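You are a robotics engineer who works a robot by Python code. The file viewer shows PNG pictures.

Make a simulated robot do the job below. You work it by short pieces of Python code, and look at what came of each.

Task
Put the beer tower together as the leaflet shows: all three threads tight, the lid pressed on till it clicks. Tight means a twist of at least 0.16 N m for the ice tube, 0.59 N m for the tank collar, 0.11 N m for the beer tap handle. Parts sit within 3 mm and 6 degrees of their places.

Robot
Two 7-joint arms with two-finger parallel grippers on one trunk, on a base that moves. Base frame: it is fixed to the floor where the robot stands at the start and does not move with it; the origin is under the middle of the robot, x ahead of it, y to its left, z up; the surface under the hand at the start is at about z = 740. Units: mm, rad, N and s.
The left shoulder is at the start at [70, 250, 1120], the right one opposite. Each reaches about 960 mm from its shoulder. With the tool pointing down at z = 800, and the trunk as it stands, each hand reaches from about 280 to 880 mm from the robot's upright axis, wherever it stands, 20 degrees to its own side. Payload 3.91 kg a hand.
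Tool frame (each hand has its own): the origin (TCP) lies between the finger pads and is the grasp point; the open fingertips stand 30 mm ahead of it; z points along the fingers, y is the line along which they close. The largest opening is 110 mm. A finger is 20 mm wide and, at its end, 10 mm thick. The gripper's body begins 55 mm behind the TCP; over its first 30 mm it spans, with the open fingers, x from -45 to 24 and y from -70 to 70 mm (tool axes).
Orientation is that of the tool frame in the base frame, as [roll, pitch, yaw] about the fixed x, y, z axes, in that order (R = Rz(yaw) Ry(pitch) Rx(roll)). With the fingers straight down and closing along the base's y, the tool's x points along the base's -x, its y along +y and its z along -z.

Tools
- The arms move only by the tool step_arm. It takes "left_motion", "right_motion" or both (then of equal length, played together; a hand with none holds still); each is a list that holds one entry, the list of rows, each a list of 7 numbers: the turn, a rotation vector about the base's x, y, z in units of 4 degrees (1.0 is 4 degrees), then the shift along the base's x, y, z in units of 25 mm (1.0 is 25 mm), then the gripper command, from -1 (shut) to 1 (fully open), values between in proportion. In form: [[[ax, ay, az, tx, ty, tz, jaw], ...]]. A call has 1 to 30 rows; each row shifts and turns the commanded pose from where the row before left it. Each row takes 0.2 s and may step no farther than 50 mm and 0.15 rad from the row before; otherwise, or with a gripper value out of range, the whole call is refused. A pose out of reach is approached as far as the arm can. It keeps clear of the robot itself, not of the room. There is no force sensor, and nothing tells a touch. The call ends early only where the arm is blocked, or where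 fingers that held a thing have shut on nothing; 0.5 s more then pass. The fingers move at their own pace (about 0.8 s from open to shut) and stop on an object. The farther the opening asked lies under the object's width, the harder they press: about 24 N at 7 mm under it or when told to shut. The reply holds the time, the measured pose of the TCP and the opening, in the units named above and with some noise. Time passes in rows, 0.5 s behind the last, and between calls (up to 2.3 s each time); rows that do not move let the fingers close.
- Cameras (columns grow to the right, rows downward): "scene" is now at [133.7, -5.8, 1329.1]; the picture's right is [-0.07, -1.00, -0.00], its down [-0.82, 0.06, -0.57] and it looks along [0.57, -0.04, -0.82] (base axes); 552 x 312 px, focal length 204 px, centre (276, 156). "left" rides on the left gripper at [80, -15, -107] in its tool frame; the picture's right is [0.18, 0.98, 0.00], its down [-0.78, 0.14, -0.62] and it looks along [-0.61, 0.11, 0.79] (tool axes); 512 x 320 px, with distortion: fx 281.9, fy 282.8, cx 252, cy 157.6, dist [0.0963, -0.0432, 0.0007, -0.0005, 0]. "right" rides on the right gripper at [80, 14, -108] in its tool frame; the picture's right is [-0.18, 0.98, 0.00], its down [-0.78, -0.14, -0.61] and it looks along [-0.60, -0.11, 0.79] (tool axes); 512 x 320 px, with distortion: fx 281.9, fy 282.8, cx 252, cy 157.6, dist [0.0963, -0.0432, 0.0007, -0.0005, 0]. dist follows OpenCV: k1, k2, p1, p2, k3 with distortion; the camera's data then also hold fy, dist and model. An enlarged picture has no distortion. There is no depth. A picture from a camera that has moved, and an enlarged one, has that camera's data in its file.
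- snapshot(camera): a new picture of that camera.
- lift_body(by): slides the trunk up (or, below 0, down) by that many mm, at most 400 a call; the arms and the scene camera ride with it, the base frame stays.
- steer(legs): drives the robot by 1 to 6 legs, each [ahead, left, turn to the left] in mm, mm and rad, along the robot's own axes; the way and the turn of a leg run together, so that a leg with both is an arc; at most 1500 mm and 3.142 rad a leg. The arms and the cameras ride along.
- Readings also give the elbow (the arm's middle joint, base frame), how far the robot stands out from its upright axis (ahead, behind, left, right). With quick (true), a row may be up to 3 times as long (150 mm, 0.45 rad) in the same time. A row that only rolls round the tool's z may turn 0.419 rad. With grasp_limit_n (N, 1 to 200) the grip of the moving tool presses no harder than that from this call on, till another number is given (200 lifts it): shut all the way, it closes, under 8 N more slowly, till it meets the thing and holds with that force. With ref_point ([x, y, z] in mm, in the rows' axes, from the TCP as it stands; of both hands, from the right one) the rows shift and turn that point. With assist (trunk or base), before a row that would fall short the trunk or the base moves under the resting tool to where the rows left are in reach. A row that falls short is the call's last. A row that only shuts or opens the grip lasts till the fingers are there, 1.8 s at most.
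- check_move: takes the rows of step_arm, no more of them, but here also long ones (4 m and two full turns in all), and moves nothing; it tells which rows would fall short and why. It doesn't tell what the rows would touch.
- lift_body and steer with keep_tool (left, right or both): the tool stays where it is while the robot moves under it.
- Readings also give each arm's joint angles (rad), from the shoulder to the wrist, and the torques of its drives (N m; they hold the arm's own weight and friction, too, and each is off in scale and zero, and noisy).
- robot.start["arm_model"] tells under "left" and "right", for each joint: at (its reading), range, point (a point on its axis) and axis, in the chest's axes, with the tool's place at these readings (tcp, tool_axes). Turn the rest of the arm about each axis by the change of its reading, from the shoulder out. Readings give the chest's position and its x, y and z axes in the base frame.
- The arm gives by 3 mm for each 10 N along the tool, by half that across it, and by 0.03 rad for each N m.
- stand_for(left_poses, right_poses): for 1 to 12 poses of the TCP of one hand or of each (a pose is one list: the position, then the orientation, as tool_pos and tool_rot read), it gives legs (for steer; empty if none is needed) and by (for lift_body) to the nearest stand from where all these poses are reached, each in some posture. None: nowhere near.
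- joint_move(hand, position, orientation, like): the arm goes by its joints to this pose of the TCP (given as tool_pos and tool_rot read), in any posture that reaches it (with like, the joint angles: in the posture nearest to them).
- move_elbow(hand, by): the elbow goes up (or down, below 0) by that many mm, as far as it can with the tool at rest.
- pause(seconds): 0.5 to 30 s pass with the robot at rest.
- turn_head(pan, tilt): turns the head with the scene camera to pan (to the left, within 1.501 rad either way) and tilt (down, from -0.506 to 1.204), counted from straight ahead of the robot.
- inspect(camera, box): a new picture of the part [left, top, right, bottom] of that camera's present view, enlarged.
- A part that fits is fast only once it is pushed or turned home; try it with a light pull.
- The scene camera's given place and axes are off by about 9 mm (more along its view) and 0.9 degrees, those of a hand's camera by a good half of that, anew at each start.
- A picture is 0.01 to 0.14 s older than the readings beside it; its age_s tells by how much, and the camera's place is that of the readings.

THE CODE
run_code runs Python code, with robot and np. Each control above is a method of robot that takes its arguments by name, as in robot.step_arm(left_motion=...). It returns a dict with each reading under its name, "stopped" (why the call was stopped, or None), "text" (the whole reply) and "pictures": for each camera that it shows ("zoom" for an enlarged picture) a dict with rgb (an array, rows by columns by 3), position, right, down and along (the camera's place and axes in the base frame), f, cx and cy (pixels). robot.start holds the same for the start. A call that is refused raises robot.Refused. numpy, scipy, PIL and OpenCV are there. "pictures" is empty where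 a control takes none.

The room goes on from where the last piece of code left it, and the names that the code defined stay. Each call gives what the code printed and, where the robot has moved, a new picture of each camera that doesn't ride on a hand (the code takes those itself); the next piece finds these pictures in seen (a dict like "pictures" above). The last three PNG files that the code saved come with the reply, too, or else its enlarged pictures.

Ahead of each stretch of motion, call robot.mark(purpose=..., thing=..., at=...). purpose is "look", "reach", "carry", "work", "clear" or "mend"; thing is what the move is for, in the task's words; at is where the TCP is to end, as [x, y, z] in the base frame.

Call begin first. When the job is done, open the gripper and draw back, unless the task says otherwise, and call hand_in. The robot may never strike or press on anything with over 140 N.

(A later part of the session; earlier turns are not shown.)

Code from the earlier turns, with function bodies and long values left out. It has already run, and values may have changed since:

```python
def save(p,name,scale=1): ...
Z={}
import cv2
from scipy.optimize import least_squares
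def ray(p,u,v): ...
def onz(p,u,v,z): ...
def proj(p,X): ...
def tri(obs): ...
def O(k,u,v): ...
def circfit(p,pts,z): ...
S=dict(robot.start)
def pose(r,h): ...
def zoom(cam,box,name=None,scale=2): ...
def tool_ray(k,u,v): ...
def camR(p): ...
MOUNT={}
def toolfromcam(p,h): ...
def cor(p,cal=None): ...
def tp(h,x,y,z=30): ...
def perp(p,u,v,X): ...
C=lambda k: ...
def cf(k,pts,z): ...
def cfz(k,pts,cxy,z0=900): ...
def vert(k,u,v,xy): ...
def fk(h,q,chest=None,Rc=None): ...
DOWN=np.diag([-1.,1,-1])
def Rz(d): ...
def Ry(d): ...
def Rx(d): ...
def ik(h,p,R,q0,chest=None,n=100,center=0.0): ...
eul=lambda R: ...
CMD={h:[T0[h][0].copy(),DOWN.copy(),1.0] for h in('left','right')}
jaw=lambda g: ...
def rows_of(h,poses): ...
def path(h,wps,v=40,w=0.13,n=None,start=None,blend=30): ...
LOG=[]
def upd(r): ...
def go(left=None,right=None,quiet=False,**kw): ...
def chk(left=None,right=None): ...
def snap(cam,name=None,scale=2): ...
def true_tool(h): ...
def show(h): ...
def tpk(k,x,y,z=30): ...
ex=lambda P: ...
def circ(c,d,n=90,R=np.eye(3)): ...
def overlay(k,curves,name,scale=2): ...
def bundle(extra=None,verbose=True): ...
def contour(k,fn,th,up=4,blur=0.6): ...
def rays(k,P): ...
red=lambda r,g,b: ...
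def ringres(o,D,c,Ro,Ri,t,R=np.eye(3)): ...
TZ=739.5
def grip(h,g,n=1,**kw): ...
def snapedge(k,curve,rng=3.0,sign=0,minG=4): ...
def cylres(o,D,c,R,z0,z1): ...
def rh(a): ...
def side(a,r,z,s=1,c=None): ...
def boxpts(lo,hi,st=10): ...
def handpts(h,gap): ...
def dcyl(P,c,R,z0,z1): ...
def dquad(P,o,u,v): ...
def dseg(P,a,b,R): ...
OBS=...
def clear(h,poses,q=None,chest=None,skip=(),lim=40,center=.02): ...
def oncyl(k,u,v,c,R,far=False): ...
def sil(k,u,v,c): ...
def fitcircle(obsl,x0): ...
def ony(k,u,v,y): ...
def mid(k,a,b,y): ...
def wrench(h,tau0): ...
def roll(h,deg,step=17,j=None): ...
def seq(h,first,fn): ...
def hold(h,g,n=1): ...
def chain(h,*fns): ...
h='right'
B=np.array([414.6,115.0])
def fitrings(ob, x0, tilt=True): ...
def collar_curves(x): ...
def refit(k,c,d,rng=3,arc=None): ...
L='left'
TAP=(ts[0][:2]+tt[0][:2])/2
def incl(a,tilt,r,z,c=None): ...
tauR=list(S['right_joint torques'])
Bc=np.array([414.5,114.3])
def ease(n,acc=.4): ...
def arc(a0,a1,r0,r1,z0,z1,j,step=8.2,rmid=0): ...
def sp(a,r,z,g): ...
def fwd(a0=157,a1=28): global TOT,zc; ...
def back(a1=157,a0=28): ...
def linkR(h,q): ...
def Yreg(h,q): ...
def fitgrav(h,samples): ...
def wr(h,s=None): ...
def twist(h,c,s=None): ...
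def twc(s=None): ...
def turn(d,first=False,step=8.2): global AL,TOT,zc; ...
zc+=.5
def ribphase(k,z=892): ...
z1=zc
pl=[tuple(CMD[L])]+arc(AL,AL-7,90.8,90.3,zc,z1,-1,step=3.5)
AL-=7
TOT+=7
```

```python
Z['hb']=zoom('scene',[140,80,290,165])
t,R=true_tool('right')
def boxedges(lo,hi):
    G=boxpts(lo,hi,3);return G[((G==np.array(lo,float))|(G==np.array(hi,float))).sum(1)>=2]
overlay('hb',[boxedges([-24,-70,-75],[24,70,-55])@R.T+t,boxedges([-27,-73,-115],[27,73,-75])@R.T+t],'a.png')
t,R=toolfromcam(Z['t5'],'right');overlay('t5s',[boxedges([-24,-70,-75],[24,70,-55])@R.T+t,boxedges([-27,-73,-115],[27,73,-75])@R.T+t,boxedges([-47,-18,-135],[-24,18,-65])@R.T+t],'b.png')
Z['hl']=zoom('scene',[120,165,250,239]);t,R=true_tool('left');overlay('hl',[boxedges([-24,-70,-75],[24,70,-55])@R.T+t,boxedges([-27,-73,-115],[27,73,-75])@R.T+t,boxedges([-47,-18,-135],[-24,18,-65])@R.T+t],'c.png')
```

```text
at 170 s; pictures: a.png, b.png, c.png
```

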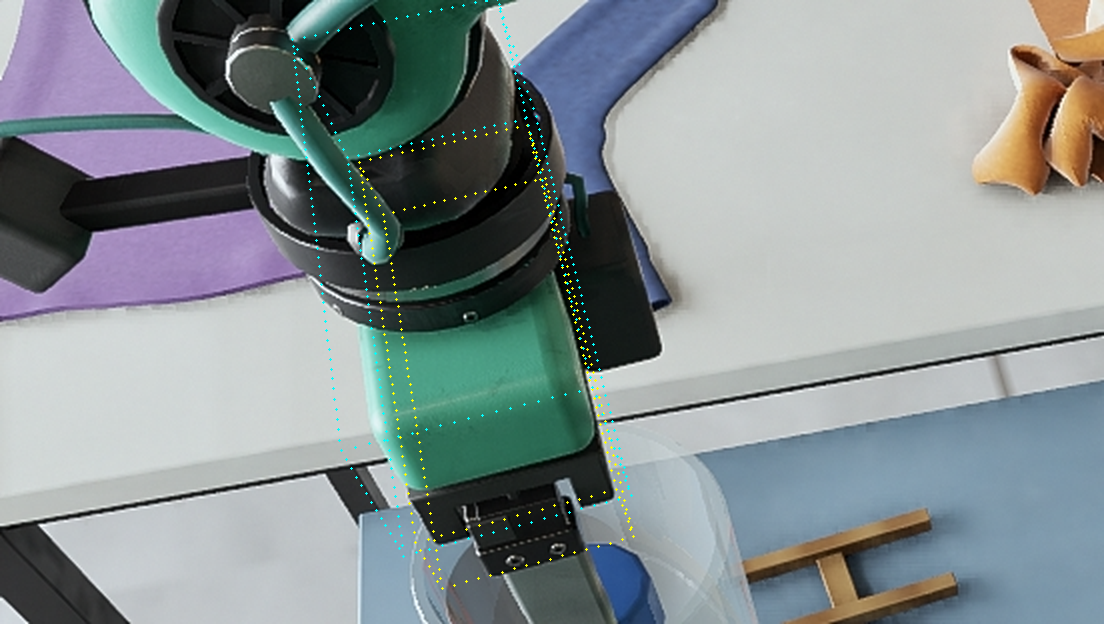

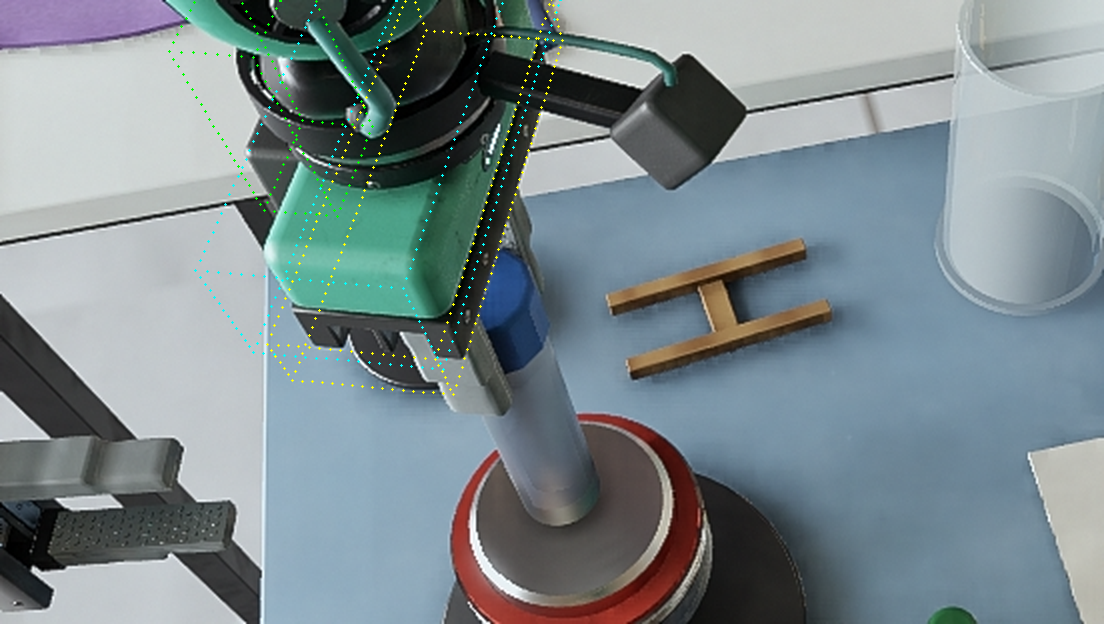

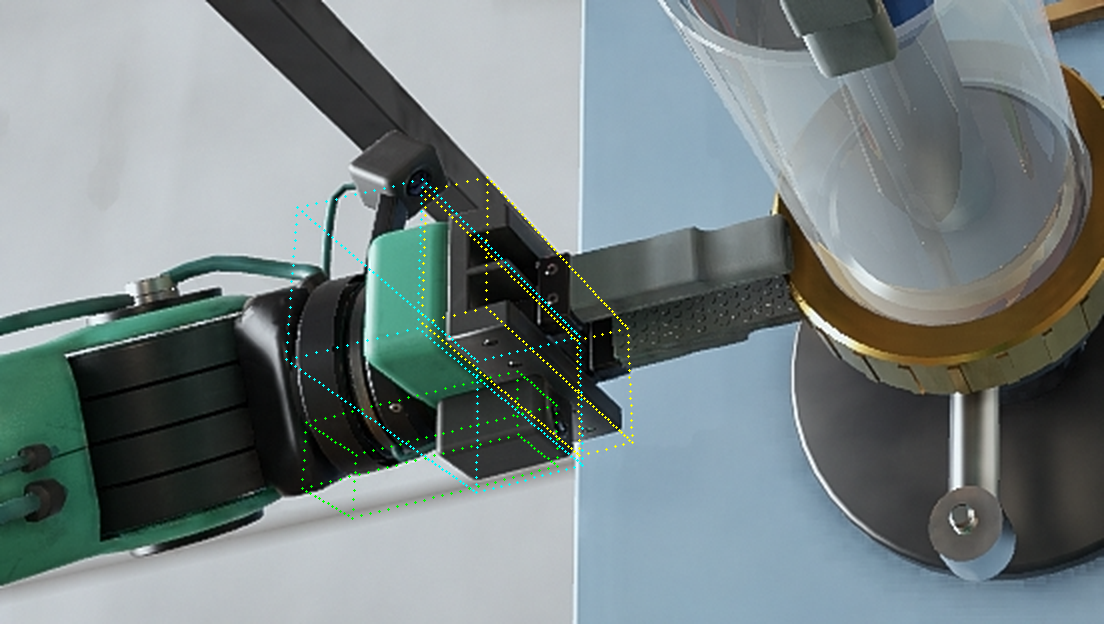

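```python
t,R=toolfromcam(Z['t5'],'right')
for u,v,zz in((460,357,-57),(313,346,-57),(293,309,-72)):print((onz(C('t5s'),u/2,v/2,t[2]-zz)-t)@R)
def handpts(h,gap):
    g=gap/2;a=np.linspace(0,2*np.pi,24,endpoint=False)
    cam=MOUNT[h][0]+boxpts([-20,-20,-32],[20,20,6])@MOUNT[h][1].T
    return {'finger':np.r_[boxpts([-10,g,0],[10,g+10,30],5),boxpts([-10,-g-10,0],[10,-g,30],5),boxpts([-11,g,-70],[11,g+15,2],5),boxpts([-11,-g-15,-70],[11,-g,2],5)],
    'body':np.r_[boxpts([-24,-62,-98],[24,62,-55],6),boxpts([-46,-18,-100],[-24,18,-55],6)],'cam':cam,'wrist':np.concatenate([np.c_[r_*np.cos(a),r_*np.sin(a),0*a+z] for z,r_ in[(-100,38),(-115,40),(-130,42),(-150,50),(-170,55),(-190,55),(-210,55),(-230,45)]])}
HD=cf('s1s',[(924,580),(935,598),(960,608),(984,597),(996,577)],TZ);print(HD,cfz('s1s',[(923,508),(966,467),(1012,510),(966,548)],HD[0]))
hp=np.r_[HD[0],0]
old=CMD[h];CMD[h]=[np.array([413.7,113.8,1126]),old[1],old[2]]
for yaw in(-50,-60):
    pr=path(h,[([412,108,1140],None,None),([375,-30,1125],Rz(-62)@DOWN,jaw(60)),(hp+[-4,6,1000],Rz(yaw)@DOWN,jaw(50)),(hp+[0,0,858],None,None)],v=40,blend=22)
    q=clear(h,pr,center=0,lim=60)
    q=clear(h,[(hp+[0,0,805],Rz(yaw)@DOWN,jaw(44))],q=q,center=0,lim=60)
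CMD[h]=old
for yaw in(47,0,-47):
    q=clear(h,[(np.r_[TAP,940],Rz(yaw+2.2)@DOWN,jaw(40))],q=q,center=0,lim=60)
```

```text
[ 23.09  58.36 -56.84]
[-20.87  59.04 -56.79]
[-22.66  56.   -71.79]
(array([380.94, -59.83]), 25.0, 0.37) (801.6, (array([380.91, -59.95]), 27.5, 0.44))
right 13 rows; ik err 0.0 q [ 1.67  0.21 -2.37  2.06 -1.89  0.84 -0.35] elbow [ 456.93 -320.75 1299.93] {('finger', 'tube'): (43.7, 1), ('finger', 'tank'): (8.9, 2), ('body', 'tank'): (54.3, 6), ('cam', 'tank'): (46.4, 8), ('body', 'leaflet'): (29.3, 12), ('finger', 'leaflet'): (48.5, 12), ('finger', 'handle0'): (22.8, 12), ('wrist', 'leaflet'): (49.0, 12), ('body', 'head'): (59.4, 12)}
right 1 rows; ik err 0.0 q [ 1.56  0.19 -2.42  1.96 -1.98  0.81 -0.32] elbow [ 459.4  -309.88 1257.02] {('finger', 'table'): (35.5, 0), ('finger', 'leaflet'): (47.3, 0), ('finger', 'plate'): (52.4, 0), ('finger', 'handle0'): (8.0, 0), ('body', 'leaflet'): (26.8, 0), ('body', 'head'): (58.0, 0), ('body', 'handle0'): (52.0, 0), ('cam', 'head'): (43.5, 0), ('cam', 'tank'): (46.9, 0), ('wrist', 'leaflet'): (36.7, 0), ('fore', 'leaflet'): (32.8, 0)}
right 13 rows; ik err 0.0 q [ 1.68  0.2  -2.39  2.06 -1.89  0.82 -0.16] elbow [ 457.36 -316.55 1304.08] {('finger', 'tube'): (43.7, 1), ('finger', 'tank'): (8.9, 2), ('body', 'tank'): (58.5, 6), ('cam', 'tank'): (27.7, 8), ('body', 'leaflet'): (31.7, 12), ('cam', 'tube'): (59.2, 9), ('finger', 'leaflet'): (54.1, 12), ('finger', 'handle0'): (22.8, 12), ('wrist', 'leaflet'): (49.3, 12), ('cam', 'head'): (59.2, 12)}
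right 1 rows; ik err 0.0 q [ 1.57  0.17 -2.43  1.96 -1.98  0.79 -0.14] elbow [ 460.14 -305.71 1260.72] {('finger', 'table'): (35.5, 0), ('finger', 'leaflet'): (52.3, 0), ('finger', 'plate'): (55.3, 0), ('finger', 'handle0'): (7.9, 0), ('body', 'leaflet'): (26.2, 0), ('body', 'handle0'): (52.0, 0), ('cam', 'head'): (29.2, 0), ('cam', 'tank'): (28.8, 0), ('wrist', 'leaflet'): (37.2, 0), ('fore', 'leaflet'): (33.2, 0)}
right 1 rows; ik err 0.0 q [ 1.91 -0.28 -2.19  1.99 -1.51  0.79 -1.87] elbow [ 425.6  -123.2  1388.99] {('finger', 'head'): (28.8, 0), ('finger', 'tap'): (25.6, 0), ('finger', 'tank'): (31.1, 0), ('body', 'tube'): (37.7, 0), ('body', 'tank'): (6.5, 0), ('wrist', 'tube'): (50.5, 0), ('wrist', 'tank'): (12.7, 0), ('fore', 'tank'): (24.1, 0)}
right 1 rows; ik err 0.0 q [ 1.93 -0.3  -2.21  1.99 -1.49  0.76 -1.05] elbow [ 420.96 -117.21 1396.43] {('finger', 'head'): (47.7, 0), ('finger', 'tap'): (25.6, 0), ('finger', 'tank'): (53.6, 0), ('body', 'tube'): (47.9, 0), ('body', 'tank'): (16.7, 0), ('wrist', 'tube'): (50.5, 0), ('wrist', 'tank'): (12.7, 0), ('fore', 'tank'): (24.1, 0)}
right 1 rows; ik err 0.0 q [ 1.96 -0.32 -2.23  1.99 -1.47  0.72 -0.23] elbow [ 414.23 -108.93 1406.16] {('finger', 'head'): (28.8, 0), ('finger', 'tap'): (25.6, 0), ('finger', 'tank'): (31.1, 0), ('body', 'tube'): (37.8, 0), ('body', 'tank'): (6.6, 0), ('wrist', 'tube'): (50.5, 0), ('wrist', 'tank'): (12.7, 0), ('fore', 'tank'): (24.1, 0)}
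at 170 s; pictures: none, as the robot has not moved
```

```python
pL,RL=side(102,185,895,c=Bc)
robot.mark(purpose='clear',thing='tank collar',at=[float(v) for v in pL])
r=go(left=hold(L,52)+[(side(102,100,892,c=Bc)[0],RL,jaw(56))],right=[tuple(CMD[h]),(np.array([413.7,113.8,1127]),CMD[h][1],CMD[h][2])],quiet=True)
pl=path(L,[(pL,RL,jaw(70))],v=28)
pr=path(h,[([411,104,1148],None,None),([373,-32,1135],Rz(-62)@DOWN,jaw(60)),(hp+[-4,4,1000],Rz(-50)@DOWN,jaw(50)),(hp+[0,0,860],None,None)],v=40,blend=22)
clear(h,pr,center=0)
robot.mark(purpose='reach',thing='beer tap handle',at=[float(hp[0]),float(hp[1]),808])
r=go(left=pl,right=pr)
Z['h1']=zoom('right',[170,50,350,162],'a.png');Z['h1l']=snap('left','b.png');Z['h1s']=zoom('scene',[170,150,330,240],'c.png')
```

```text
right 13 rows; ik err 0.0 q [ 1.67  0.23 -2.37  2.08 -1.91  0.85 -0.33] elbow [ 463.3  -322.32 1298.27] {('finger', 'tank'): (14.7, 0), ('finger', 'handle0'): (24.6, 12), ('body', 'leaflet'): (29.7, 12)}
left t 174.5 cmd [376.04 295.26 895.  ] err [ 1.46  0.04 -0.1 ] [-0.15  0.2  -0.25] | by cam [-0.2  -0.09 -0.81] [-0.08  0.13 -0.23] gap 68.7 
   q [ 0.62  1.32 -1.57  1.79  0.2   0.98 -1.05] tau [12.33, 12.62, 3.5, 4.22, 0.42, 0.57, 0.01] elbow [139.5, 630.9, 1173.9]
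right t 174.5 cmd [380.94 -59.83 860.  ] err [-0.54 -0.47  1.5 ] [-0.31  0.01 -0.23] | by cam [-0.88  1.39  2.7 ] [-0.3  -0.04 -0.11] gap 49.9 
   q [ 1.59  0.3  -2.26  2.09 -1.94  0.98 -0.37] tau [21.65, 0.15, 7.53, 1.95, -0.02, -0.24, -0.02] elbow [459.4, -352.4, 1266.5]
at 174 s; pictures: scene, a.png, b.png, c.png
```

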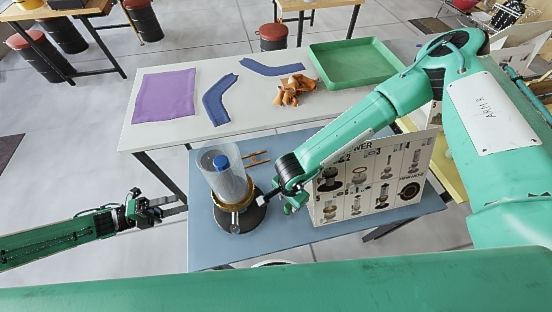

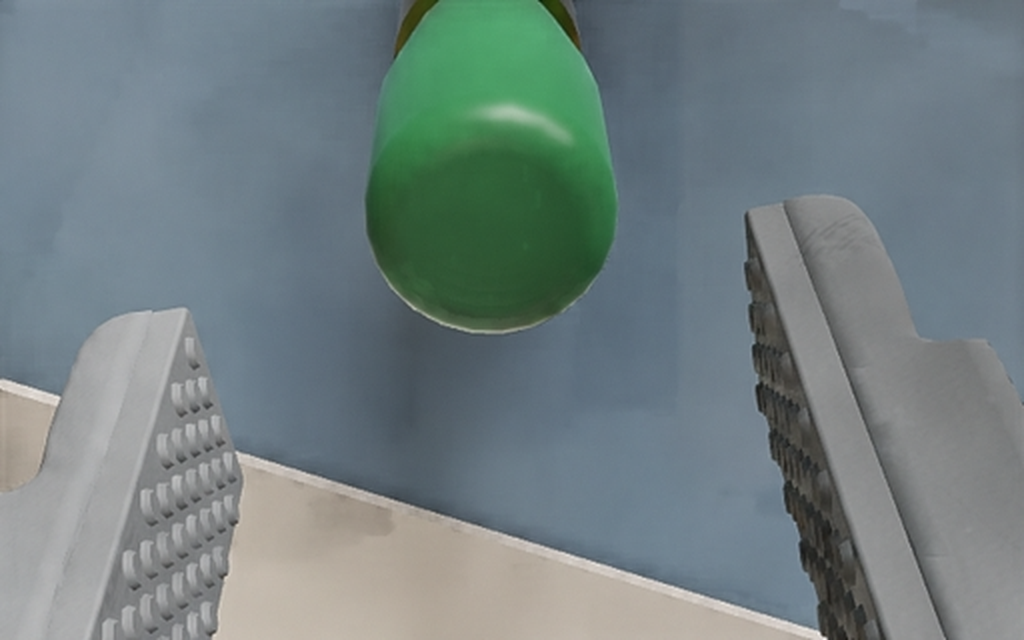

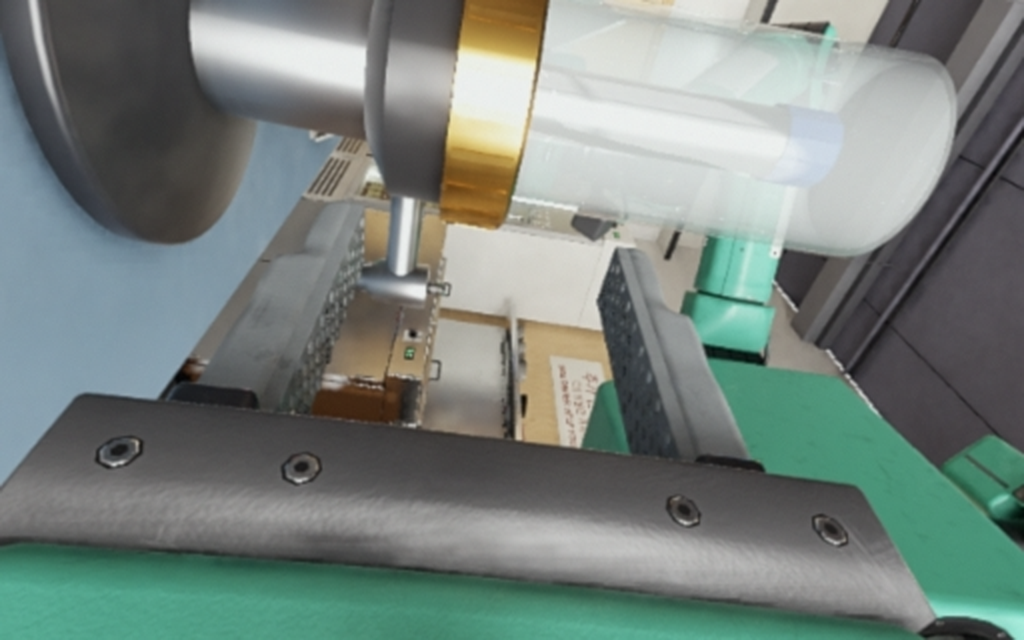

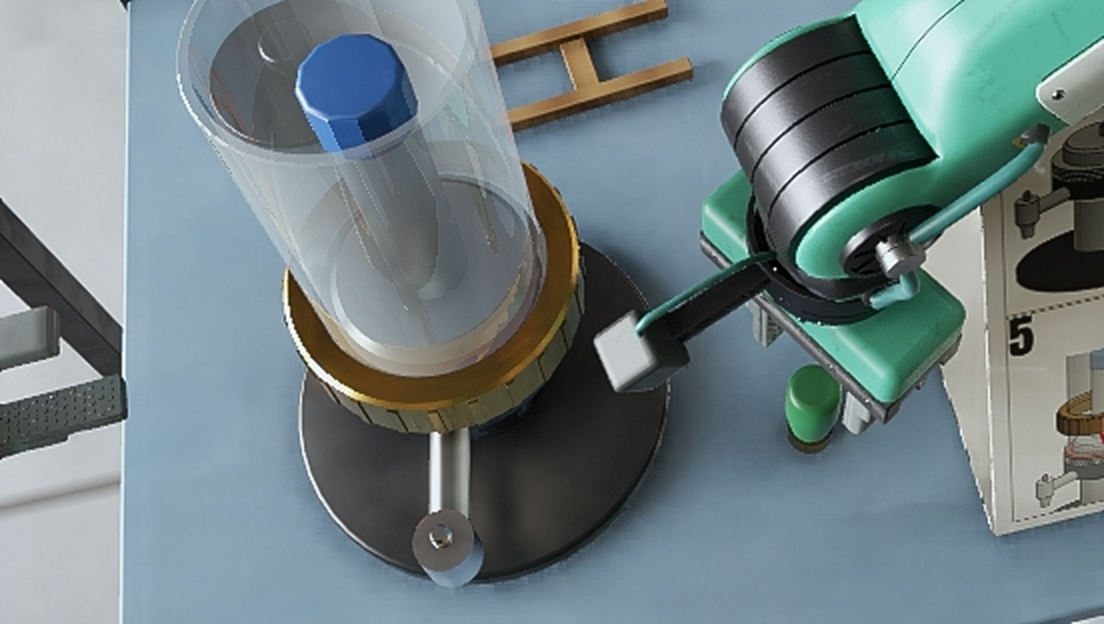

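```python
Z['h2']=zoom('right',[180,20,330,114],'a.png');Z['h2l']=zoom('left',[175,118,261,172],'b.png');Z['h2s']=zoom('scene',[215,192,307,244],'c.png')
```

```text
at 174 s; pictures: a.png, b.png, c.png
```

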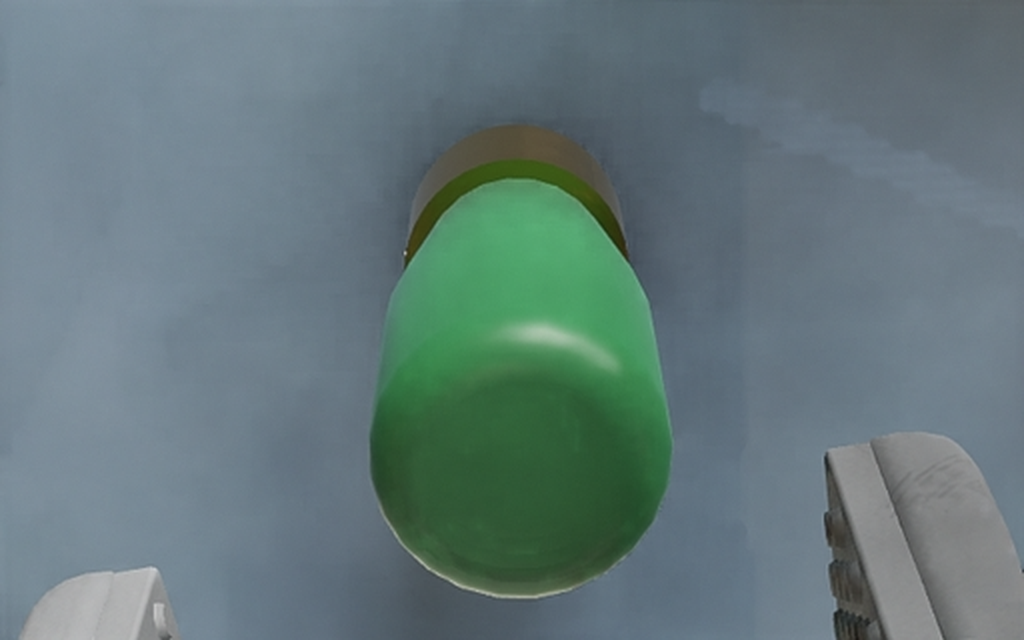

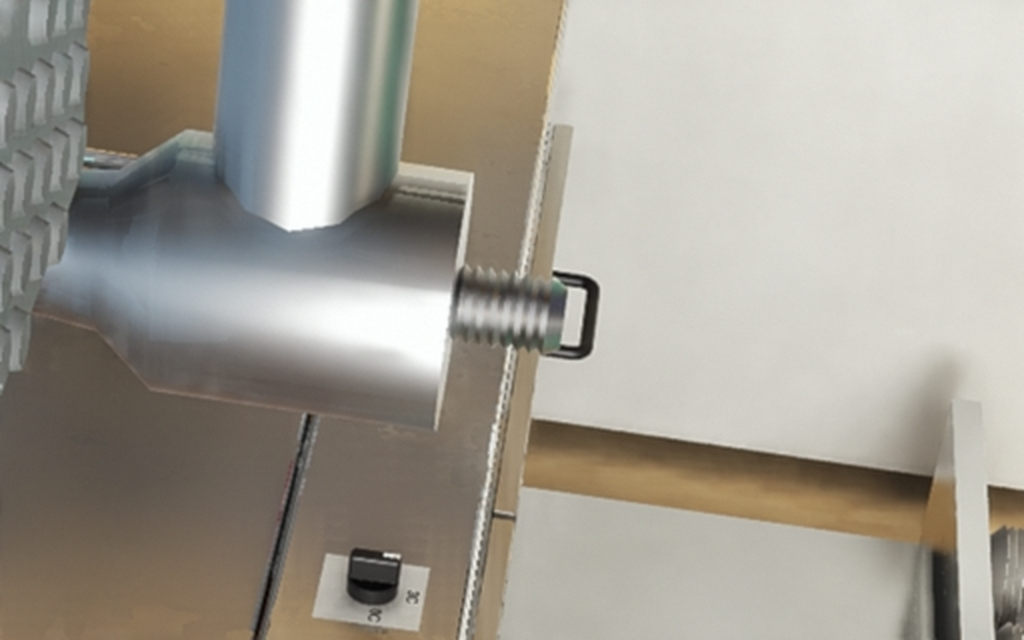

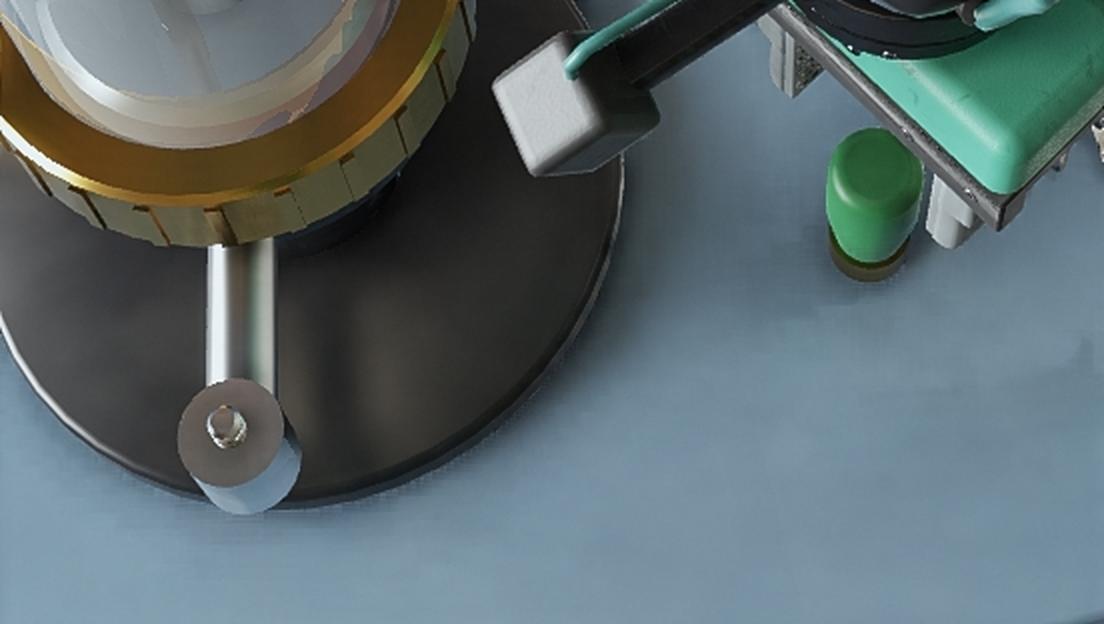

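```python
b=cf('h2',[(415,196),(440,158),(480,131),(520,124),(565,136),(600,167),(620,205)],TZ);print('foot',b)
print('top',cfz('h2',[(370,455),(385,520),(440,578),(520,599),(600,576),(655,512),(673,445)],b[0]),tri([(C('h2'),521/2,478/2),(C('h2s'),877/2,162/2)]))
print('cyl start',sil('h2',390,298,b[0]),sil('h2',648,298,b[0]))
print('tap top',tri([(C('h2l'),455/2,301/2),(C('h2s'),231/2,433/2)]),'stud top',tri([(C('h2l'),564/2,318/2),(C('h2s'),223/2,418/2)]))
```

```text
foot (array([381.29, -58.14]), 25.1, 0.12)
top (802.5, (array([381.25, -58.16]), 27.6, 0.3)) (array([382.79, -59.9 , 801.89]), [0.63, 0.63])
cyl start (13.67, 765.75) (13.93, 768.09)
tap top (array([300.84, 111.12, 872.52]), [0.22, 0.22]) stud top (array([301.26, 111.29, 883.53]), [0.55, 0.55])
at 174 s; pictures: none, as the robot has not moved
```

```python
TAP=np.array([301.1,111.2])
r=go(right=path(h,[([381.9,-59.4,806.5],Rx(.25)@CMD[h][1],jaw(40))],v=24))
Z['h3']=zoom('right',[170,40,350,152],'a.png')
r=grip(h,0,grasp_limit_n=200)
Z['h4']=zoom('right',[170,40,350,152],'b.png')
```

```text
right t 175.7 cmd [381.9 -59.4 806.5] err [-1.1 -0.5  2.1] [-0.38  0.16  0.18] | by cam [-1.13 -0.55  2.01] [-0.26  0.14  0.1 ] gap 41.1 
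   q [ 1.43  0.33 -2.23  2.   -2.04  1.01 -0.42] tau [21.13, 0.15, 7.72, 2.71, -0.01, -0.24, -0.02] elbow [448.9, -362.3, 1202.9]
right t 176.3 cmd [381.9 -59.4 806.5] err [0.5 0.7 2. ] [-0.42  0.2   0.18] | by cam [-0.03 -0.41  0.14] [-0.31  0.34  0.16] gap 26.5 
   q [ 1.43  0.33 -2.23  1.99 -2.04  1.01 -0.42] tau [21.62, -0.01, 7.88, 2.5, 0.04, -0.06, 0.01] elbow [447.4, -362.2, 1204.9]
at 176 s; pictures: scene, a.png, b.png
```

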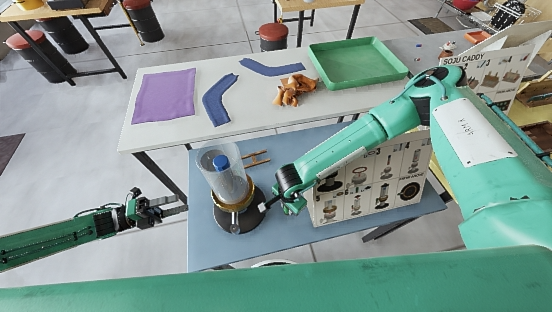

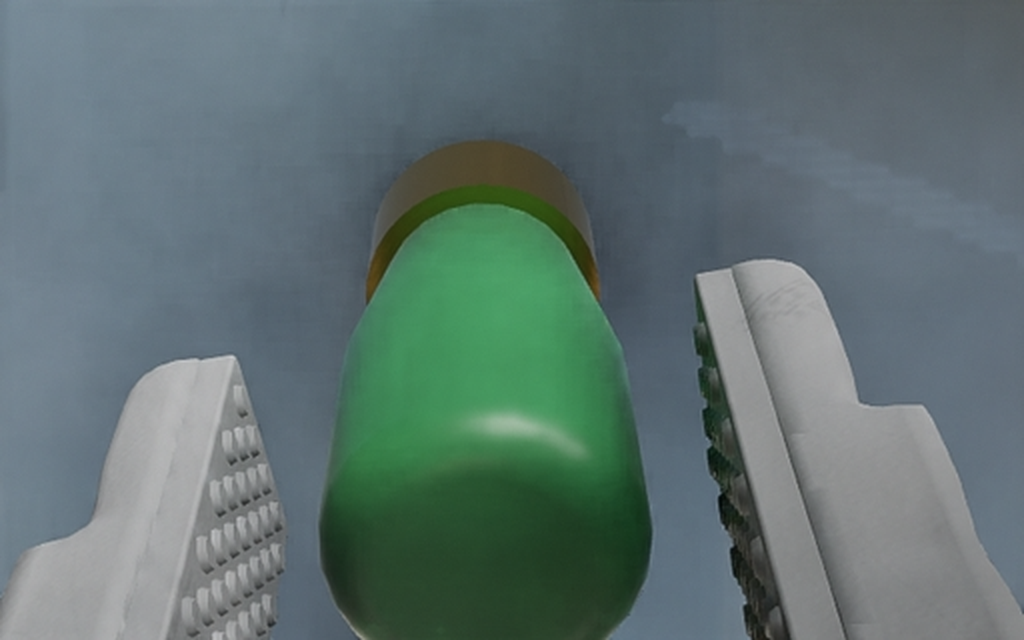

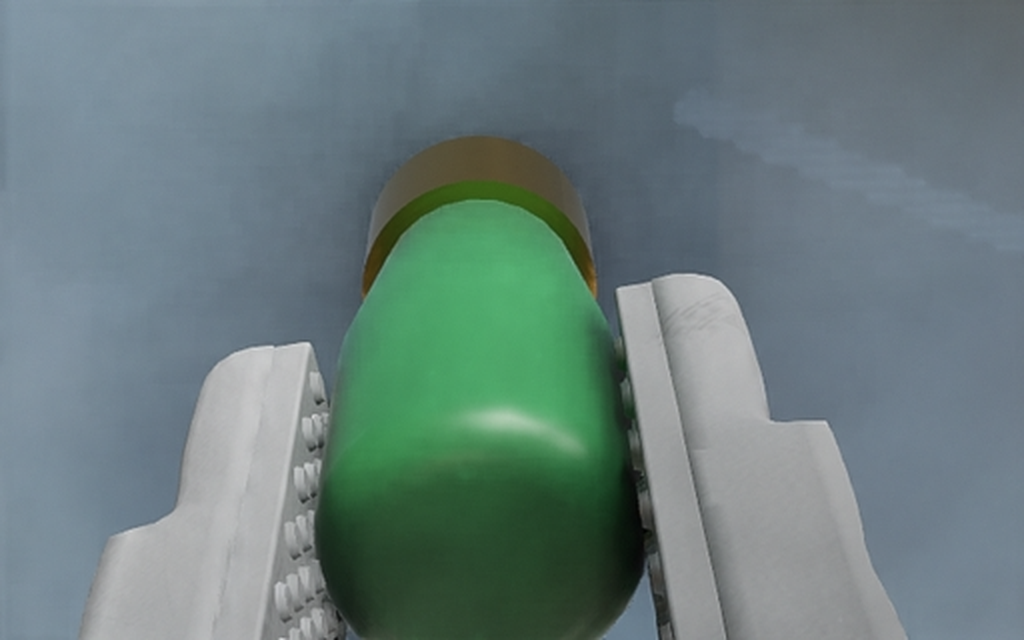

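```python
del OBS['handle0']
RH=Rx(.25)@Ry(-.15)
pr=path(h,[([374,-55,870],None,None),([305,15,972],RH@Rz(5)@DOWN,None),([298,104,974],RH@Rz(44)@DOWN,None),([300.8,110.8,957],RH@Rz(48)@DOWN,None)],v=34,w=.14,blend=16)
clear(h,pr,center=0)
t=chk(right=pr)['text'];print(t)
if 'every row' in t:
    robot.mark(purpose='carry',thing='beer tap handle',at=[301,111,945])
    r=go(right=pr)
    Z['h5']=zoom('right',[170,40,350,152],'a.png');Z['h5l']=zoom('left',[185,118,271,172],'b.png');Z['h5s']=zoom('scene',[150,150,310,240],'c.png')
```

```text
right 17 rows; ik err 0.0 q [ 1.71 -0.13 -2.01  2.02 -1.65  1.09 -1.84] elbow [ 460.89 -176.85 1317.99] {('body', 'leaflet'): (27.8, 0), ('fore', 'leaflet'): (34.3, 0), ('body', 'tank'): (8.2, 16), ('wrist', 'tank'): (18.7, 16), ('finger', 'tap'): (39.0, 16), ('body', 'tube'): (39.4, 16), ('fore', 'tank'): (34.7, 16)}
every row is in reach
right t 180.2 cmd [300.8 110.8 957. ] err [0.5 0.8 2.8] [-0.   -0.35 -0.13] | by cam [0.17 1.07 1.81] [-0.02 -0.31 -0.01] gap 26.5 
   q [ 1.71 -0.13 -2.    2.03 -1.66  1.11 -1.82] tau [18.98, 1.15, 8.44, 0.06, 0.09, -0.24, -0.04] elbow [460.6, -179.4, 1316.6]
at 180 s; pictures: scene, a.png, b.png, c.png
```

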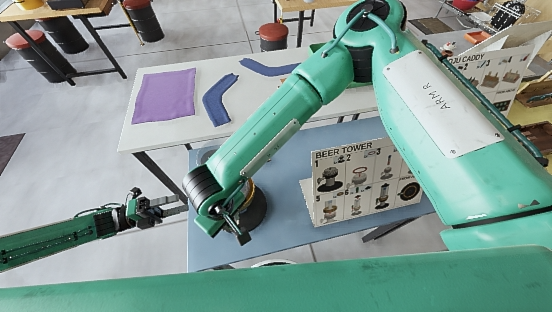

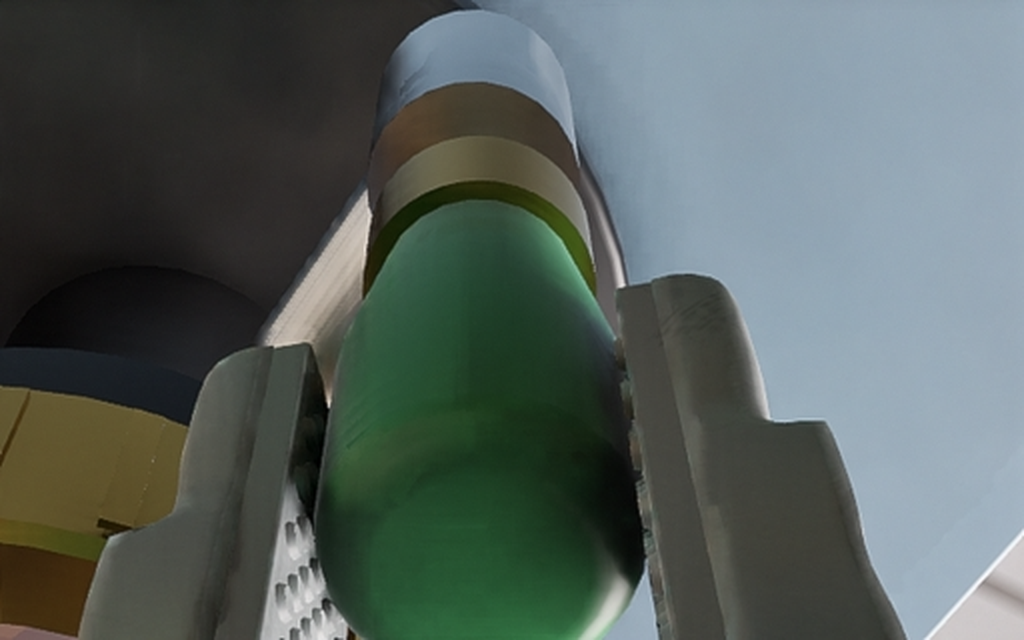

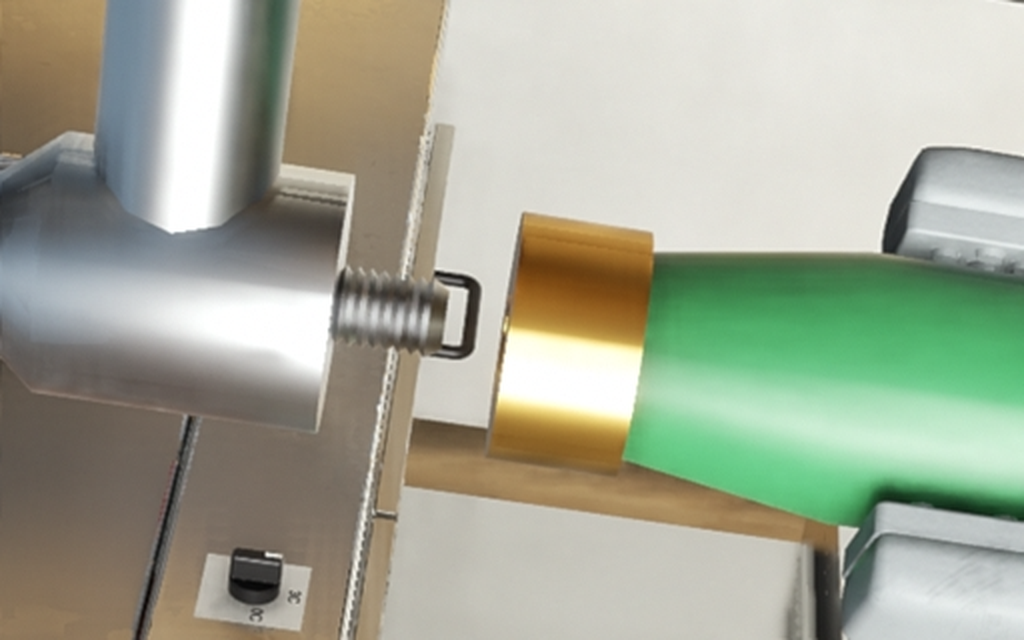

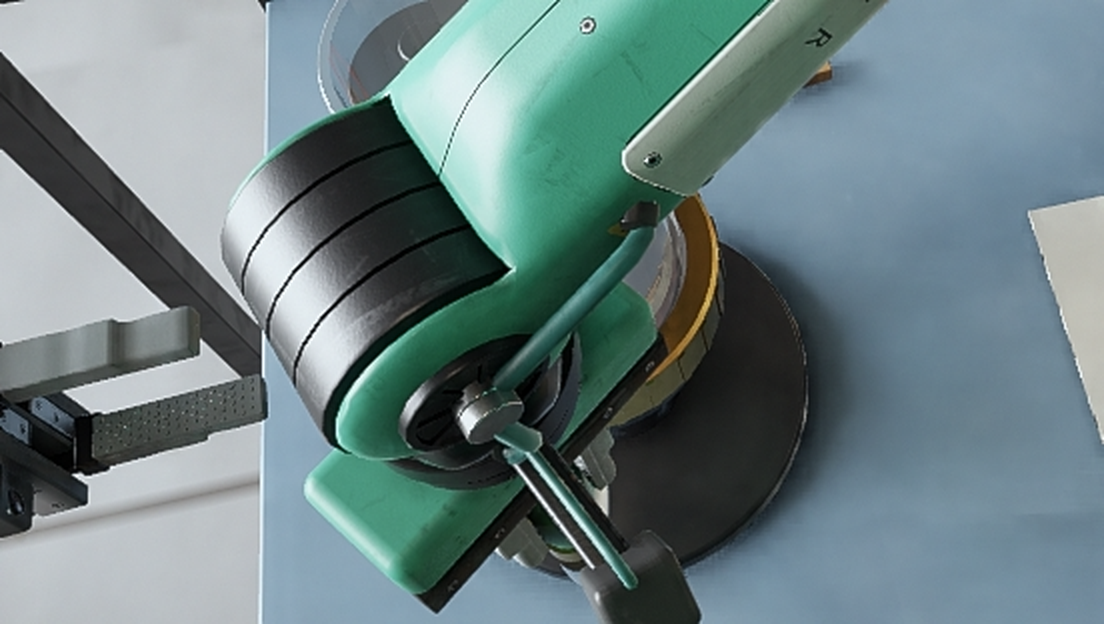

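```python
a=mid('h5l',(353,175),(317,431),111.2);b=mid('h5l',(524,212),(489,456),111.2);print('L',a,b,b-a)
ta=cf('h5',[(372,150),(395,113),(435,88),(475,82),(520,93),(557,122),(577,158)],a[2]);fo=cf('h5',[(375,205),(398,170),(437,143),(480,136),(525,146),(562,175),(585,212)],b[2]);print(ta,fo,fo[0]-ta[0])
def fixR(k,pts,z,R_,c0):
    o,D=rays(k,np.array(pts)/2);return least_squares(lambda x:cylres(o,D,x,R_,z,z),c0).x
print(fixR('h5',[(375,205),(398,170),(437,143),(480,136),(525,146),(562,175),(585,212)],b[2],12.5,TAP)-fixR('h5',[(372,150),(395,113),(435,88),(475,82),(520,93),(557,122),(577,158)],a[2],13.1,TAP))
t,R=toolfromcam(Z['h5'],h);print('foot in tool',(np.r_[fo[0],b[2]]-t)@R)
Z['h5w']=zoom('left',[270,70,470,195],'a.png')
```

```text
L [300.45 111.2  872.35] [299.96 111.2  889.68] [-0.49  0.   17.33]
(array([302.42, 112.  ]), 26.5, 0.07) (array([301.63, 112.21]), 25.1, 0.16) [-0.79  0.2 ]
[-0.68  0.28]
foot in tool [-0.12 -0.04 69.14]
at 180 s; pictures: a.png
```

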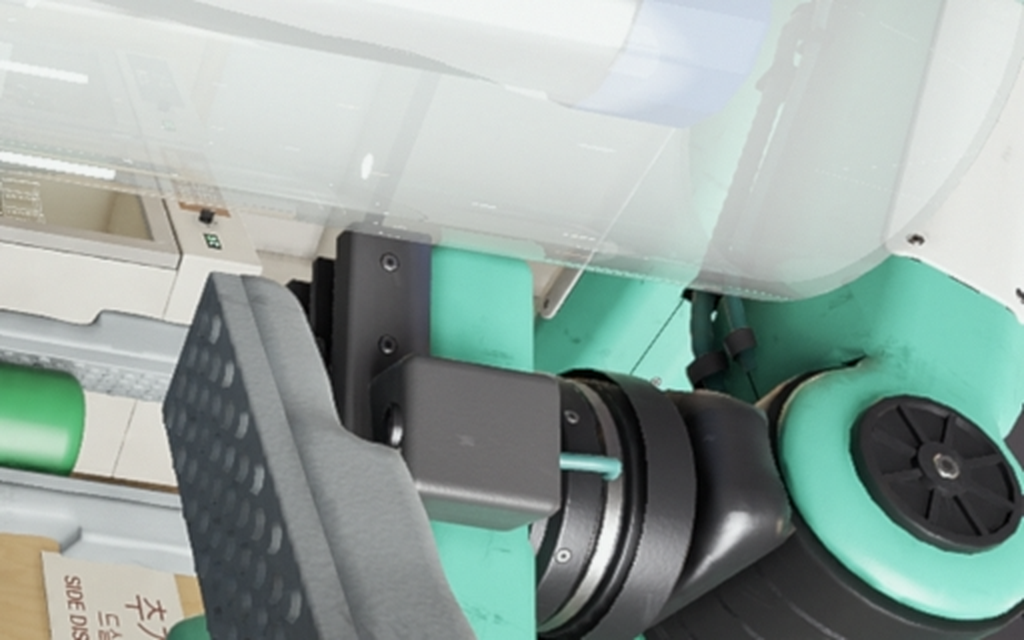

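```python
tau0=list(S['right_joint torques'])
p=CMD[h][0]+[1.1,-.2,0];R=Ry(.45)@Rx(-.2)@CMD[h][1]
r=go(right=path(h,[(p+[0,.2,-3],R,None),(p+[0,.2,-15.5],None,None)],v=4.5,blend=1));print(wrench(h,tau0))
Z['h6l']=zoom('left',[185,118,271,172],'b.png');Z['h6']=zoom('right',[170,40,350,152],'a.png')
```

```text
right t 181.5 cmd [301.9 110.8 941.5] err [0.2 1.3 5. ] [-0.07 -0.24 -0.12] | by cam [-0.66  0.42  3.61] [ 0.01 -0.44  0.15] gap 26.5 
   q [ 1.68 -0.14 -2.02  2.01 -1.68  1.1  -1.83] tau [15.05, -1.27, 6.71, 0.99, 0.61, -0.76, -0.15] elbow [463.1, -177.4, 1306.8]
[ 4.02 -3.58  8.94  0.58 -0.07 -0.11]
at 182 s; pictures: scene, b.png, a.png
```

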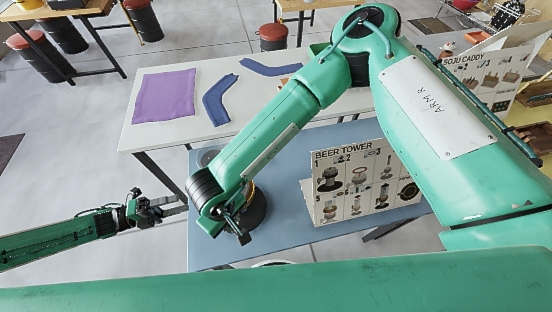

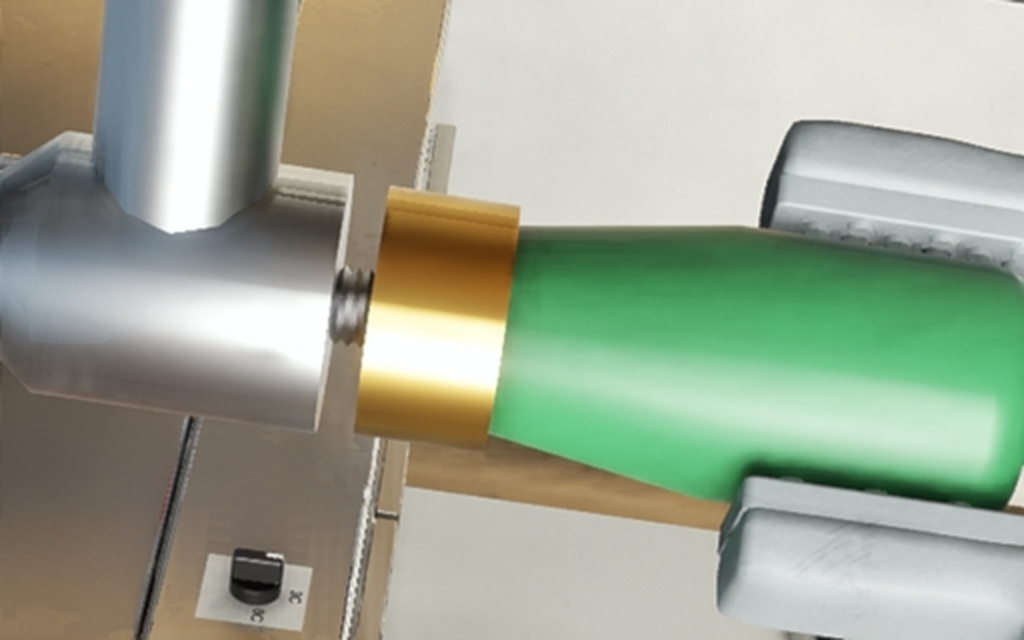

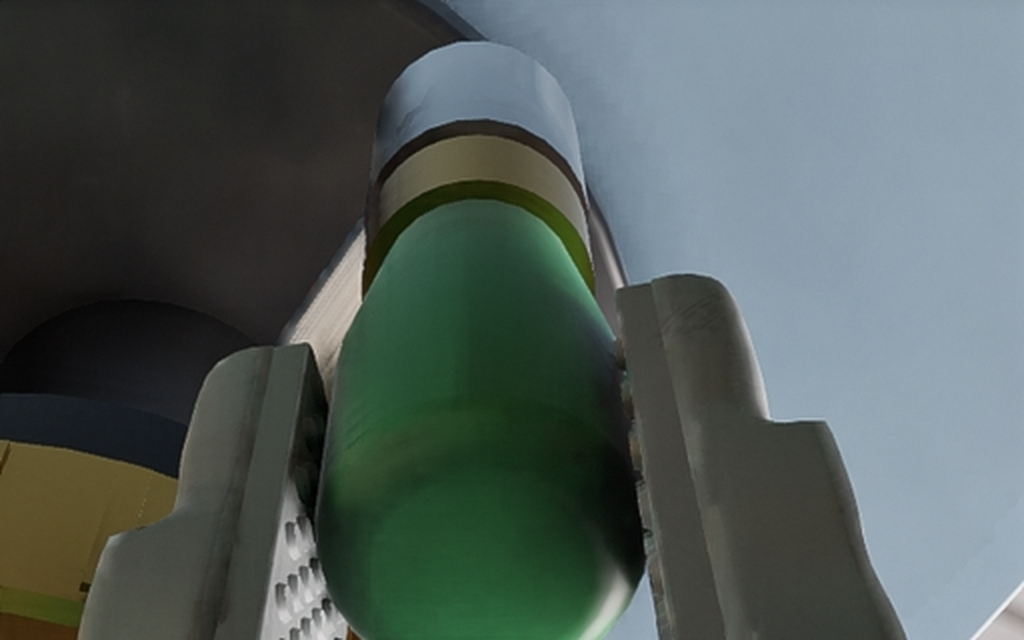

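```python
robot.mark(purpose='work',thing='beer tap handle',at=[301,111,941])
def hgap(name=None):
    Z['hg']=zoom('left',[185,118,271,172],name);im=Z['hg']['rgb'].astype(float);row=im[110:122].mean(0);g=row[:,0]-row[:,2]
    from scipy.ndimage import gaussian_filter1d as gf
    d=np.gradient(gf(row[:,1]-row[:,0],1));i=225+d[225:270].argmax();u=i+.5*(d[i-1]-d[i+1])/(d[i-1]-2*d[i]+d[i+1]);return round(float(u*2/9.85),2)
g0=hgap()
r=go(right=roll(h,97,step=20));print(hgap('a.png')-g0)
HT=97
def hstroke(dz=-.45,deg=102):
    global HT
    r=go(right=chain(h,lambda:[(CMD[h][0]+[0,0,dz],CMD[h][1],jaw(38))],lambda:hold(h,38),lambda:roll(h,-102,step=23.6),lambda:hold(h,0),lambda:roll(h,deg,step=21)),quiet=True);HT+=deg
    print(HT,round(hgap('b.png')-g0,2),S['right_joint torques'],S['right_finger_gap'],r['stopped']);return r
r=hstroke(dz=1.5);show(h)
Z['h7']=zoom('right',[170,40,350,152],'c.png')
```

```text
right t 183.1 cmd [301.9 110.8 941.5] err [0.4 1.3 4.7] [ 0.1  -0.21  0.15] | by cam [0.7  0.49 4.55] [-0.03 -0.26  0.19] gap 26.5 
   q [ 1.62 -0.1  -1.97  2.01 -1.71  1.18 -0.15] tau [16.0, -0.65, 7.59, 0.56, 0.52, -0.78, -0.09] elbow [463.9, -190.7, 1276.0]
-0.240000000000002
199 -0.72 [19.26, 0.78, 10.28, -0.17, 0.32, -0.45, -0.12] 26.7 None
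right t 187.0 cmd [301.9 110.8 943. ] err [0.2 0.9 0. ] [ 0.02 -0.12 -0.02] | by cam [0.2  0.51 0.87] [ 0.06 -0.17 -0.01] gap 26.7 
   q [ 1.6  -0.1  -1.98  2.01 -1.73  1.18 -0.15] tau [19.26, 0.78, 10.28, -0.17, 0.32, -0.45, -0.12] elbow [463.9, -190.7, 1276.0]
at 187 s; pictures: scene, a.png, b.png, c.png
```

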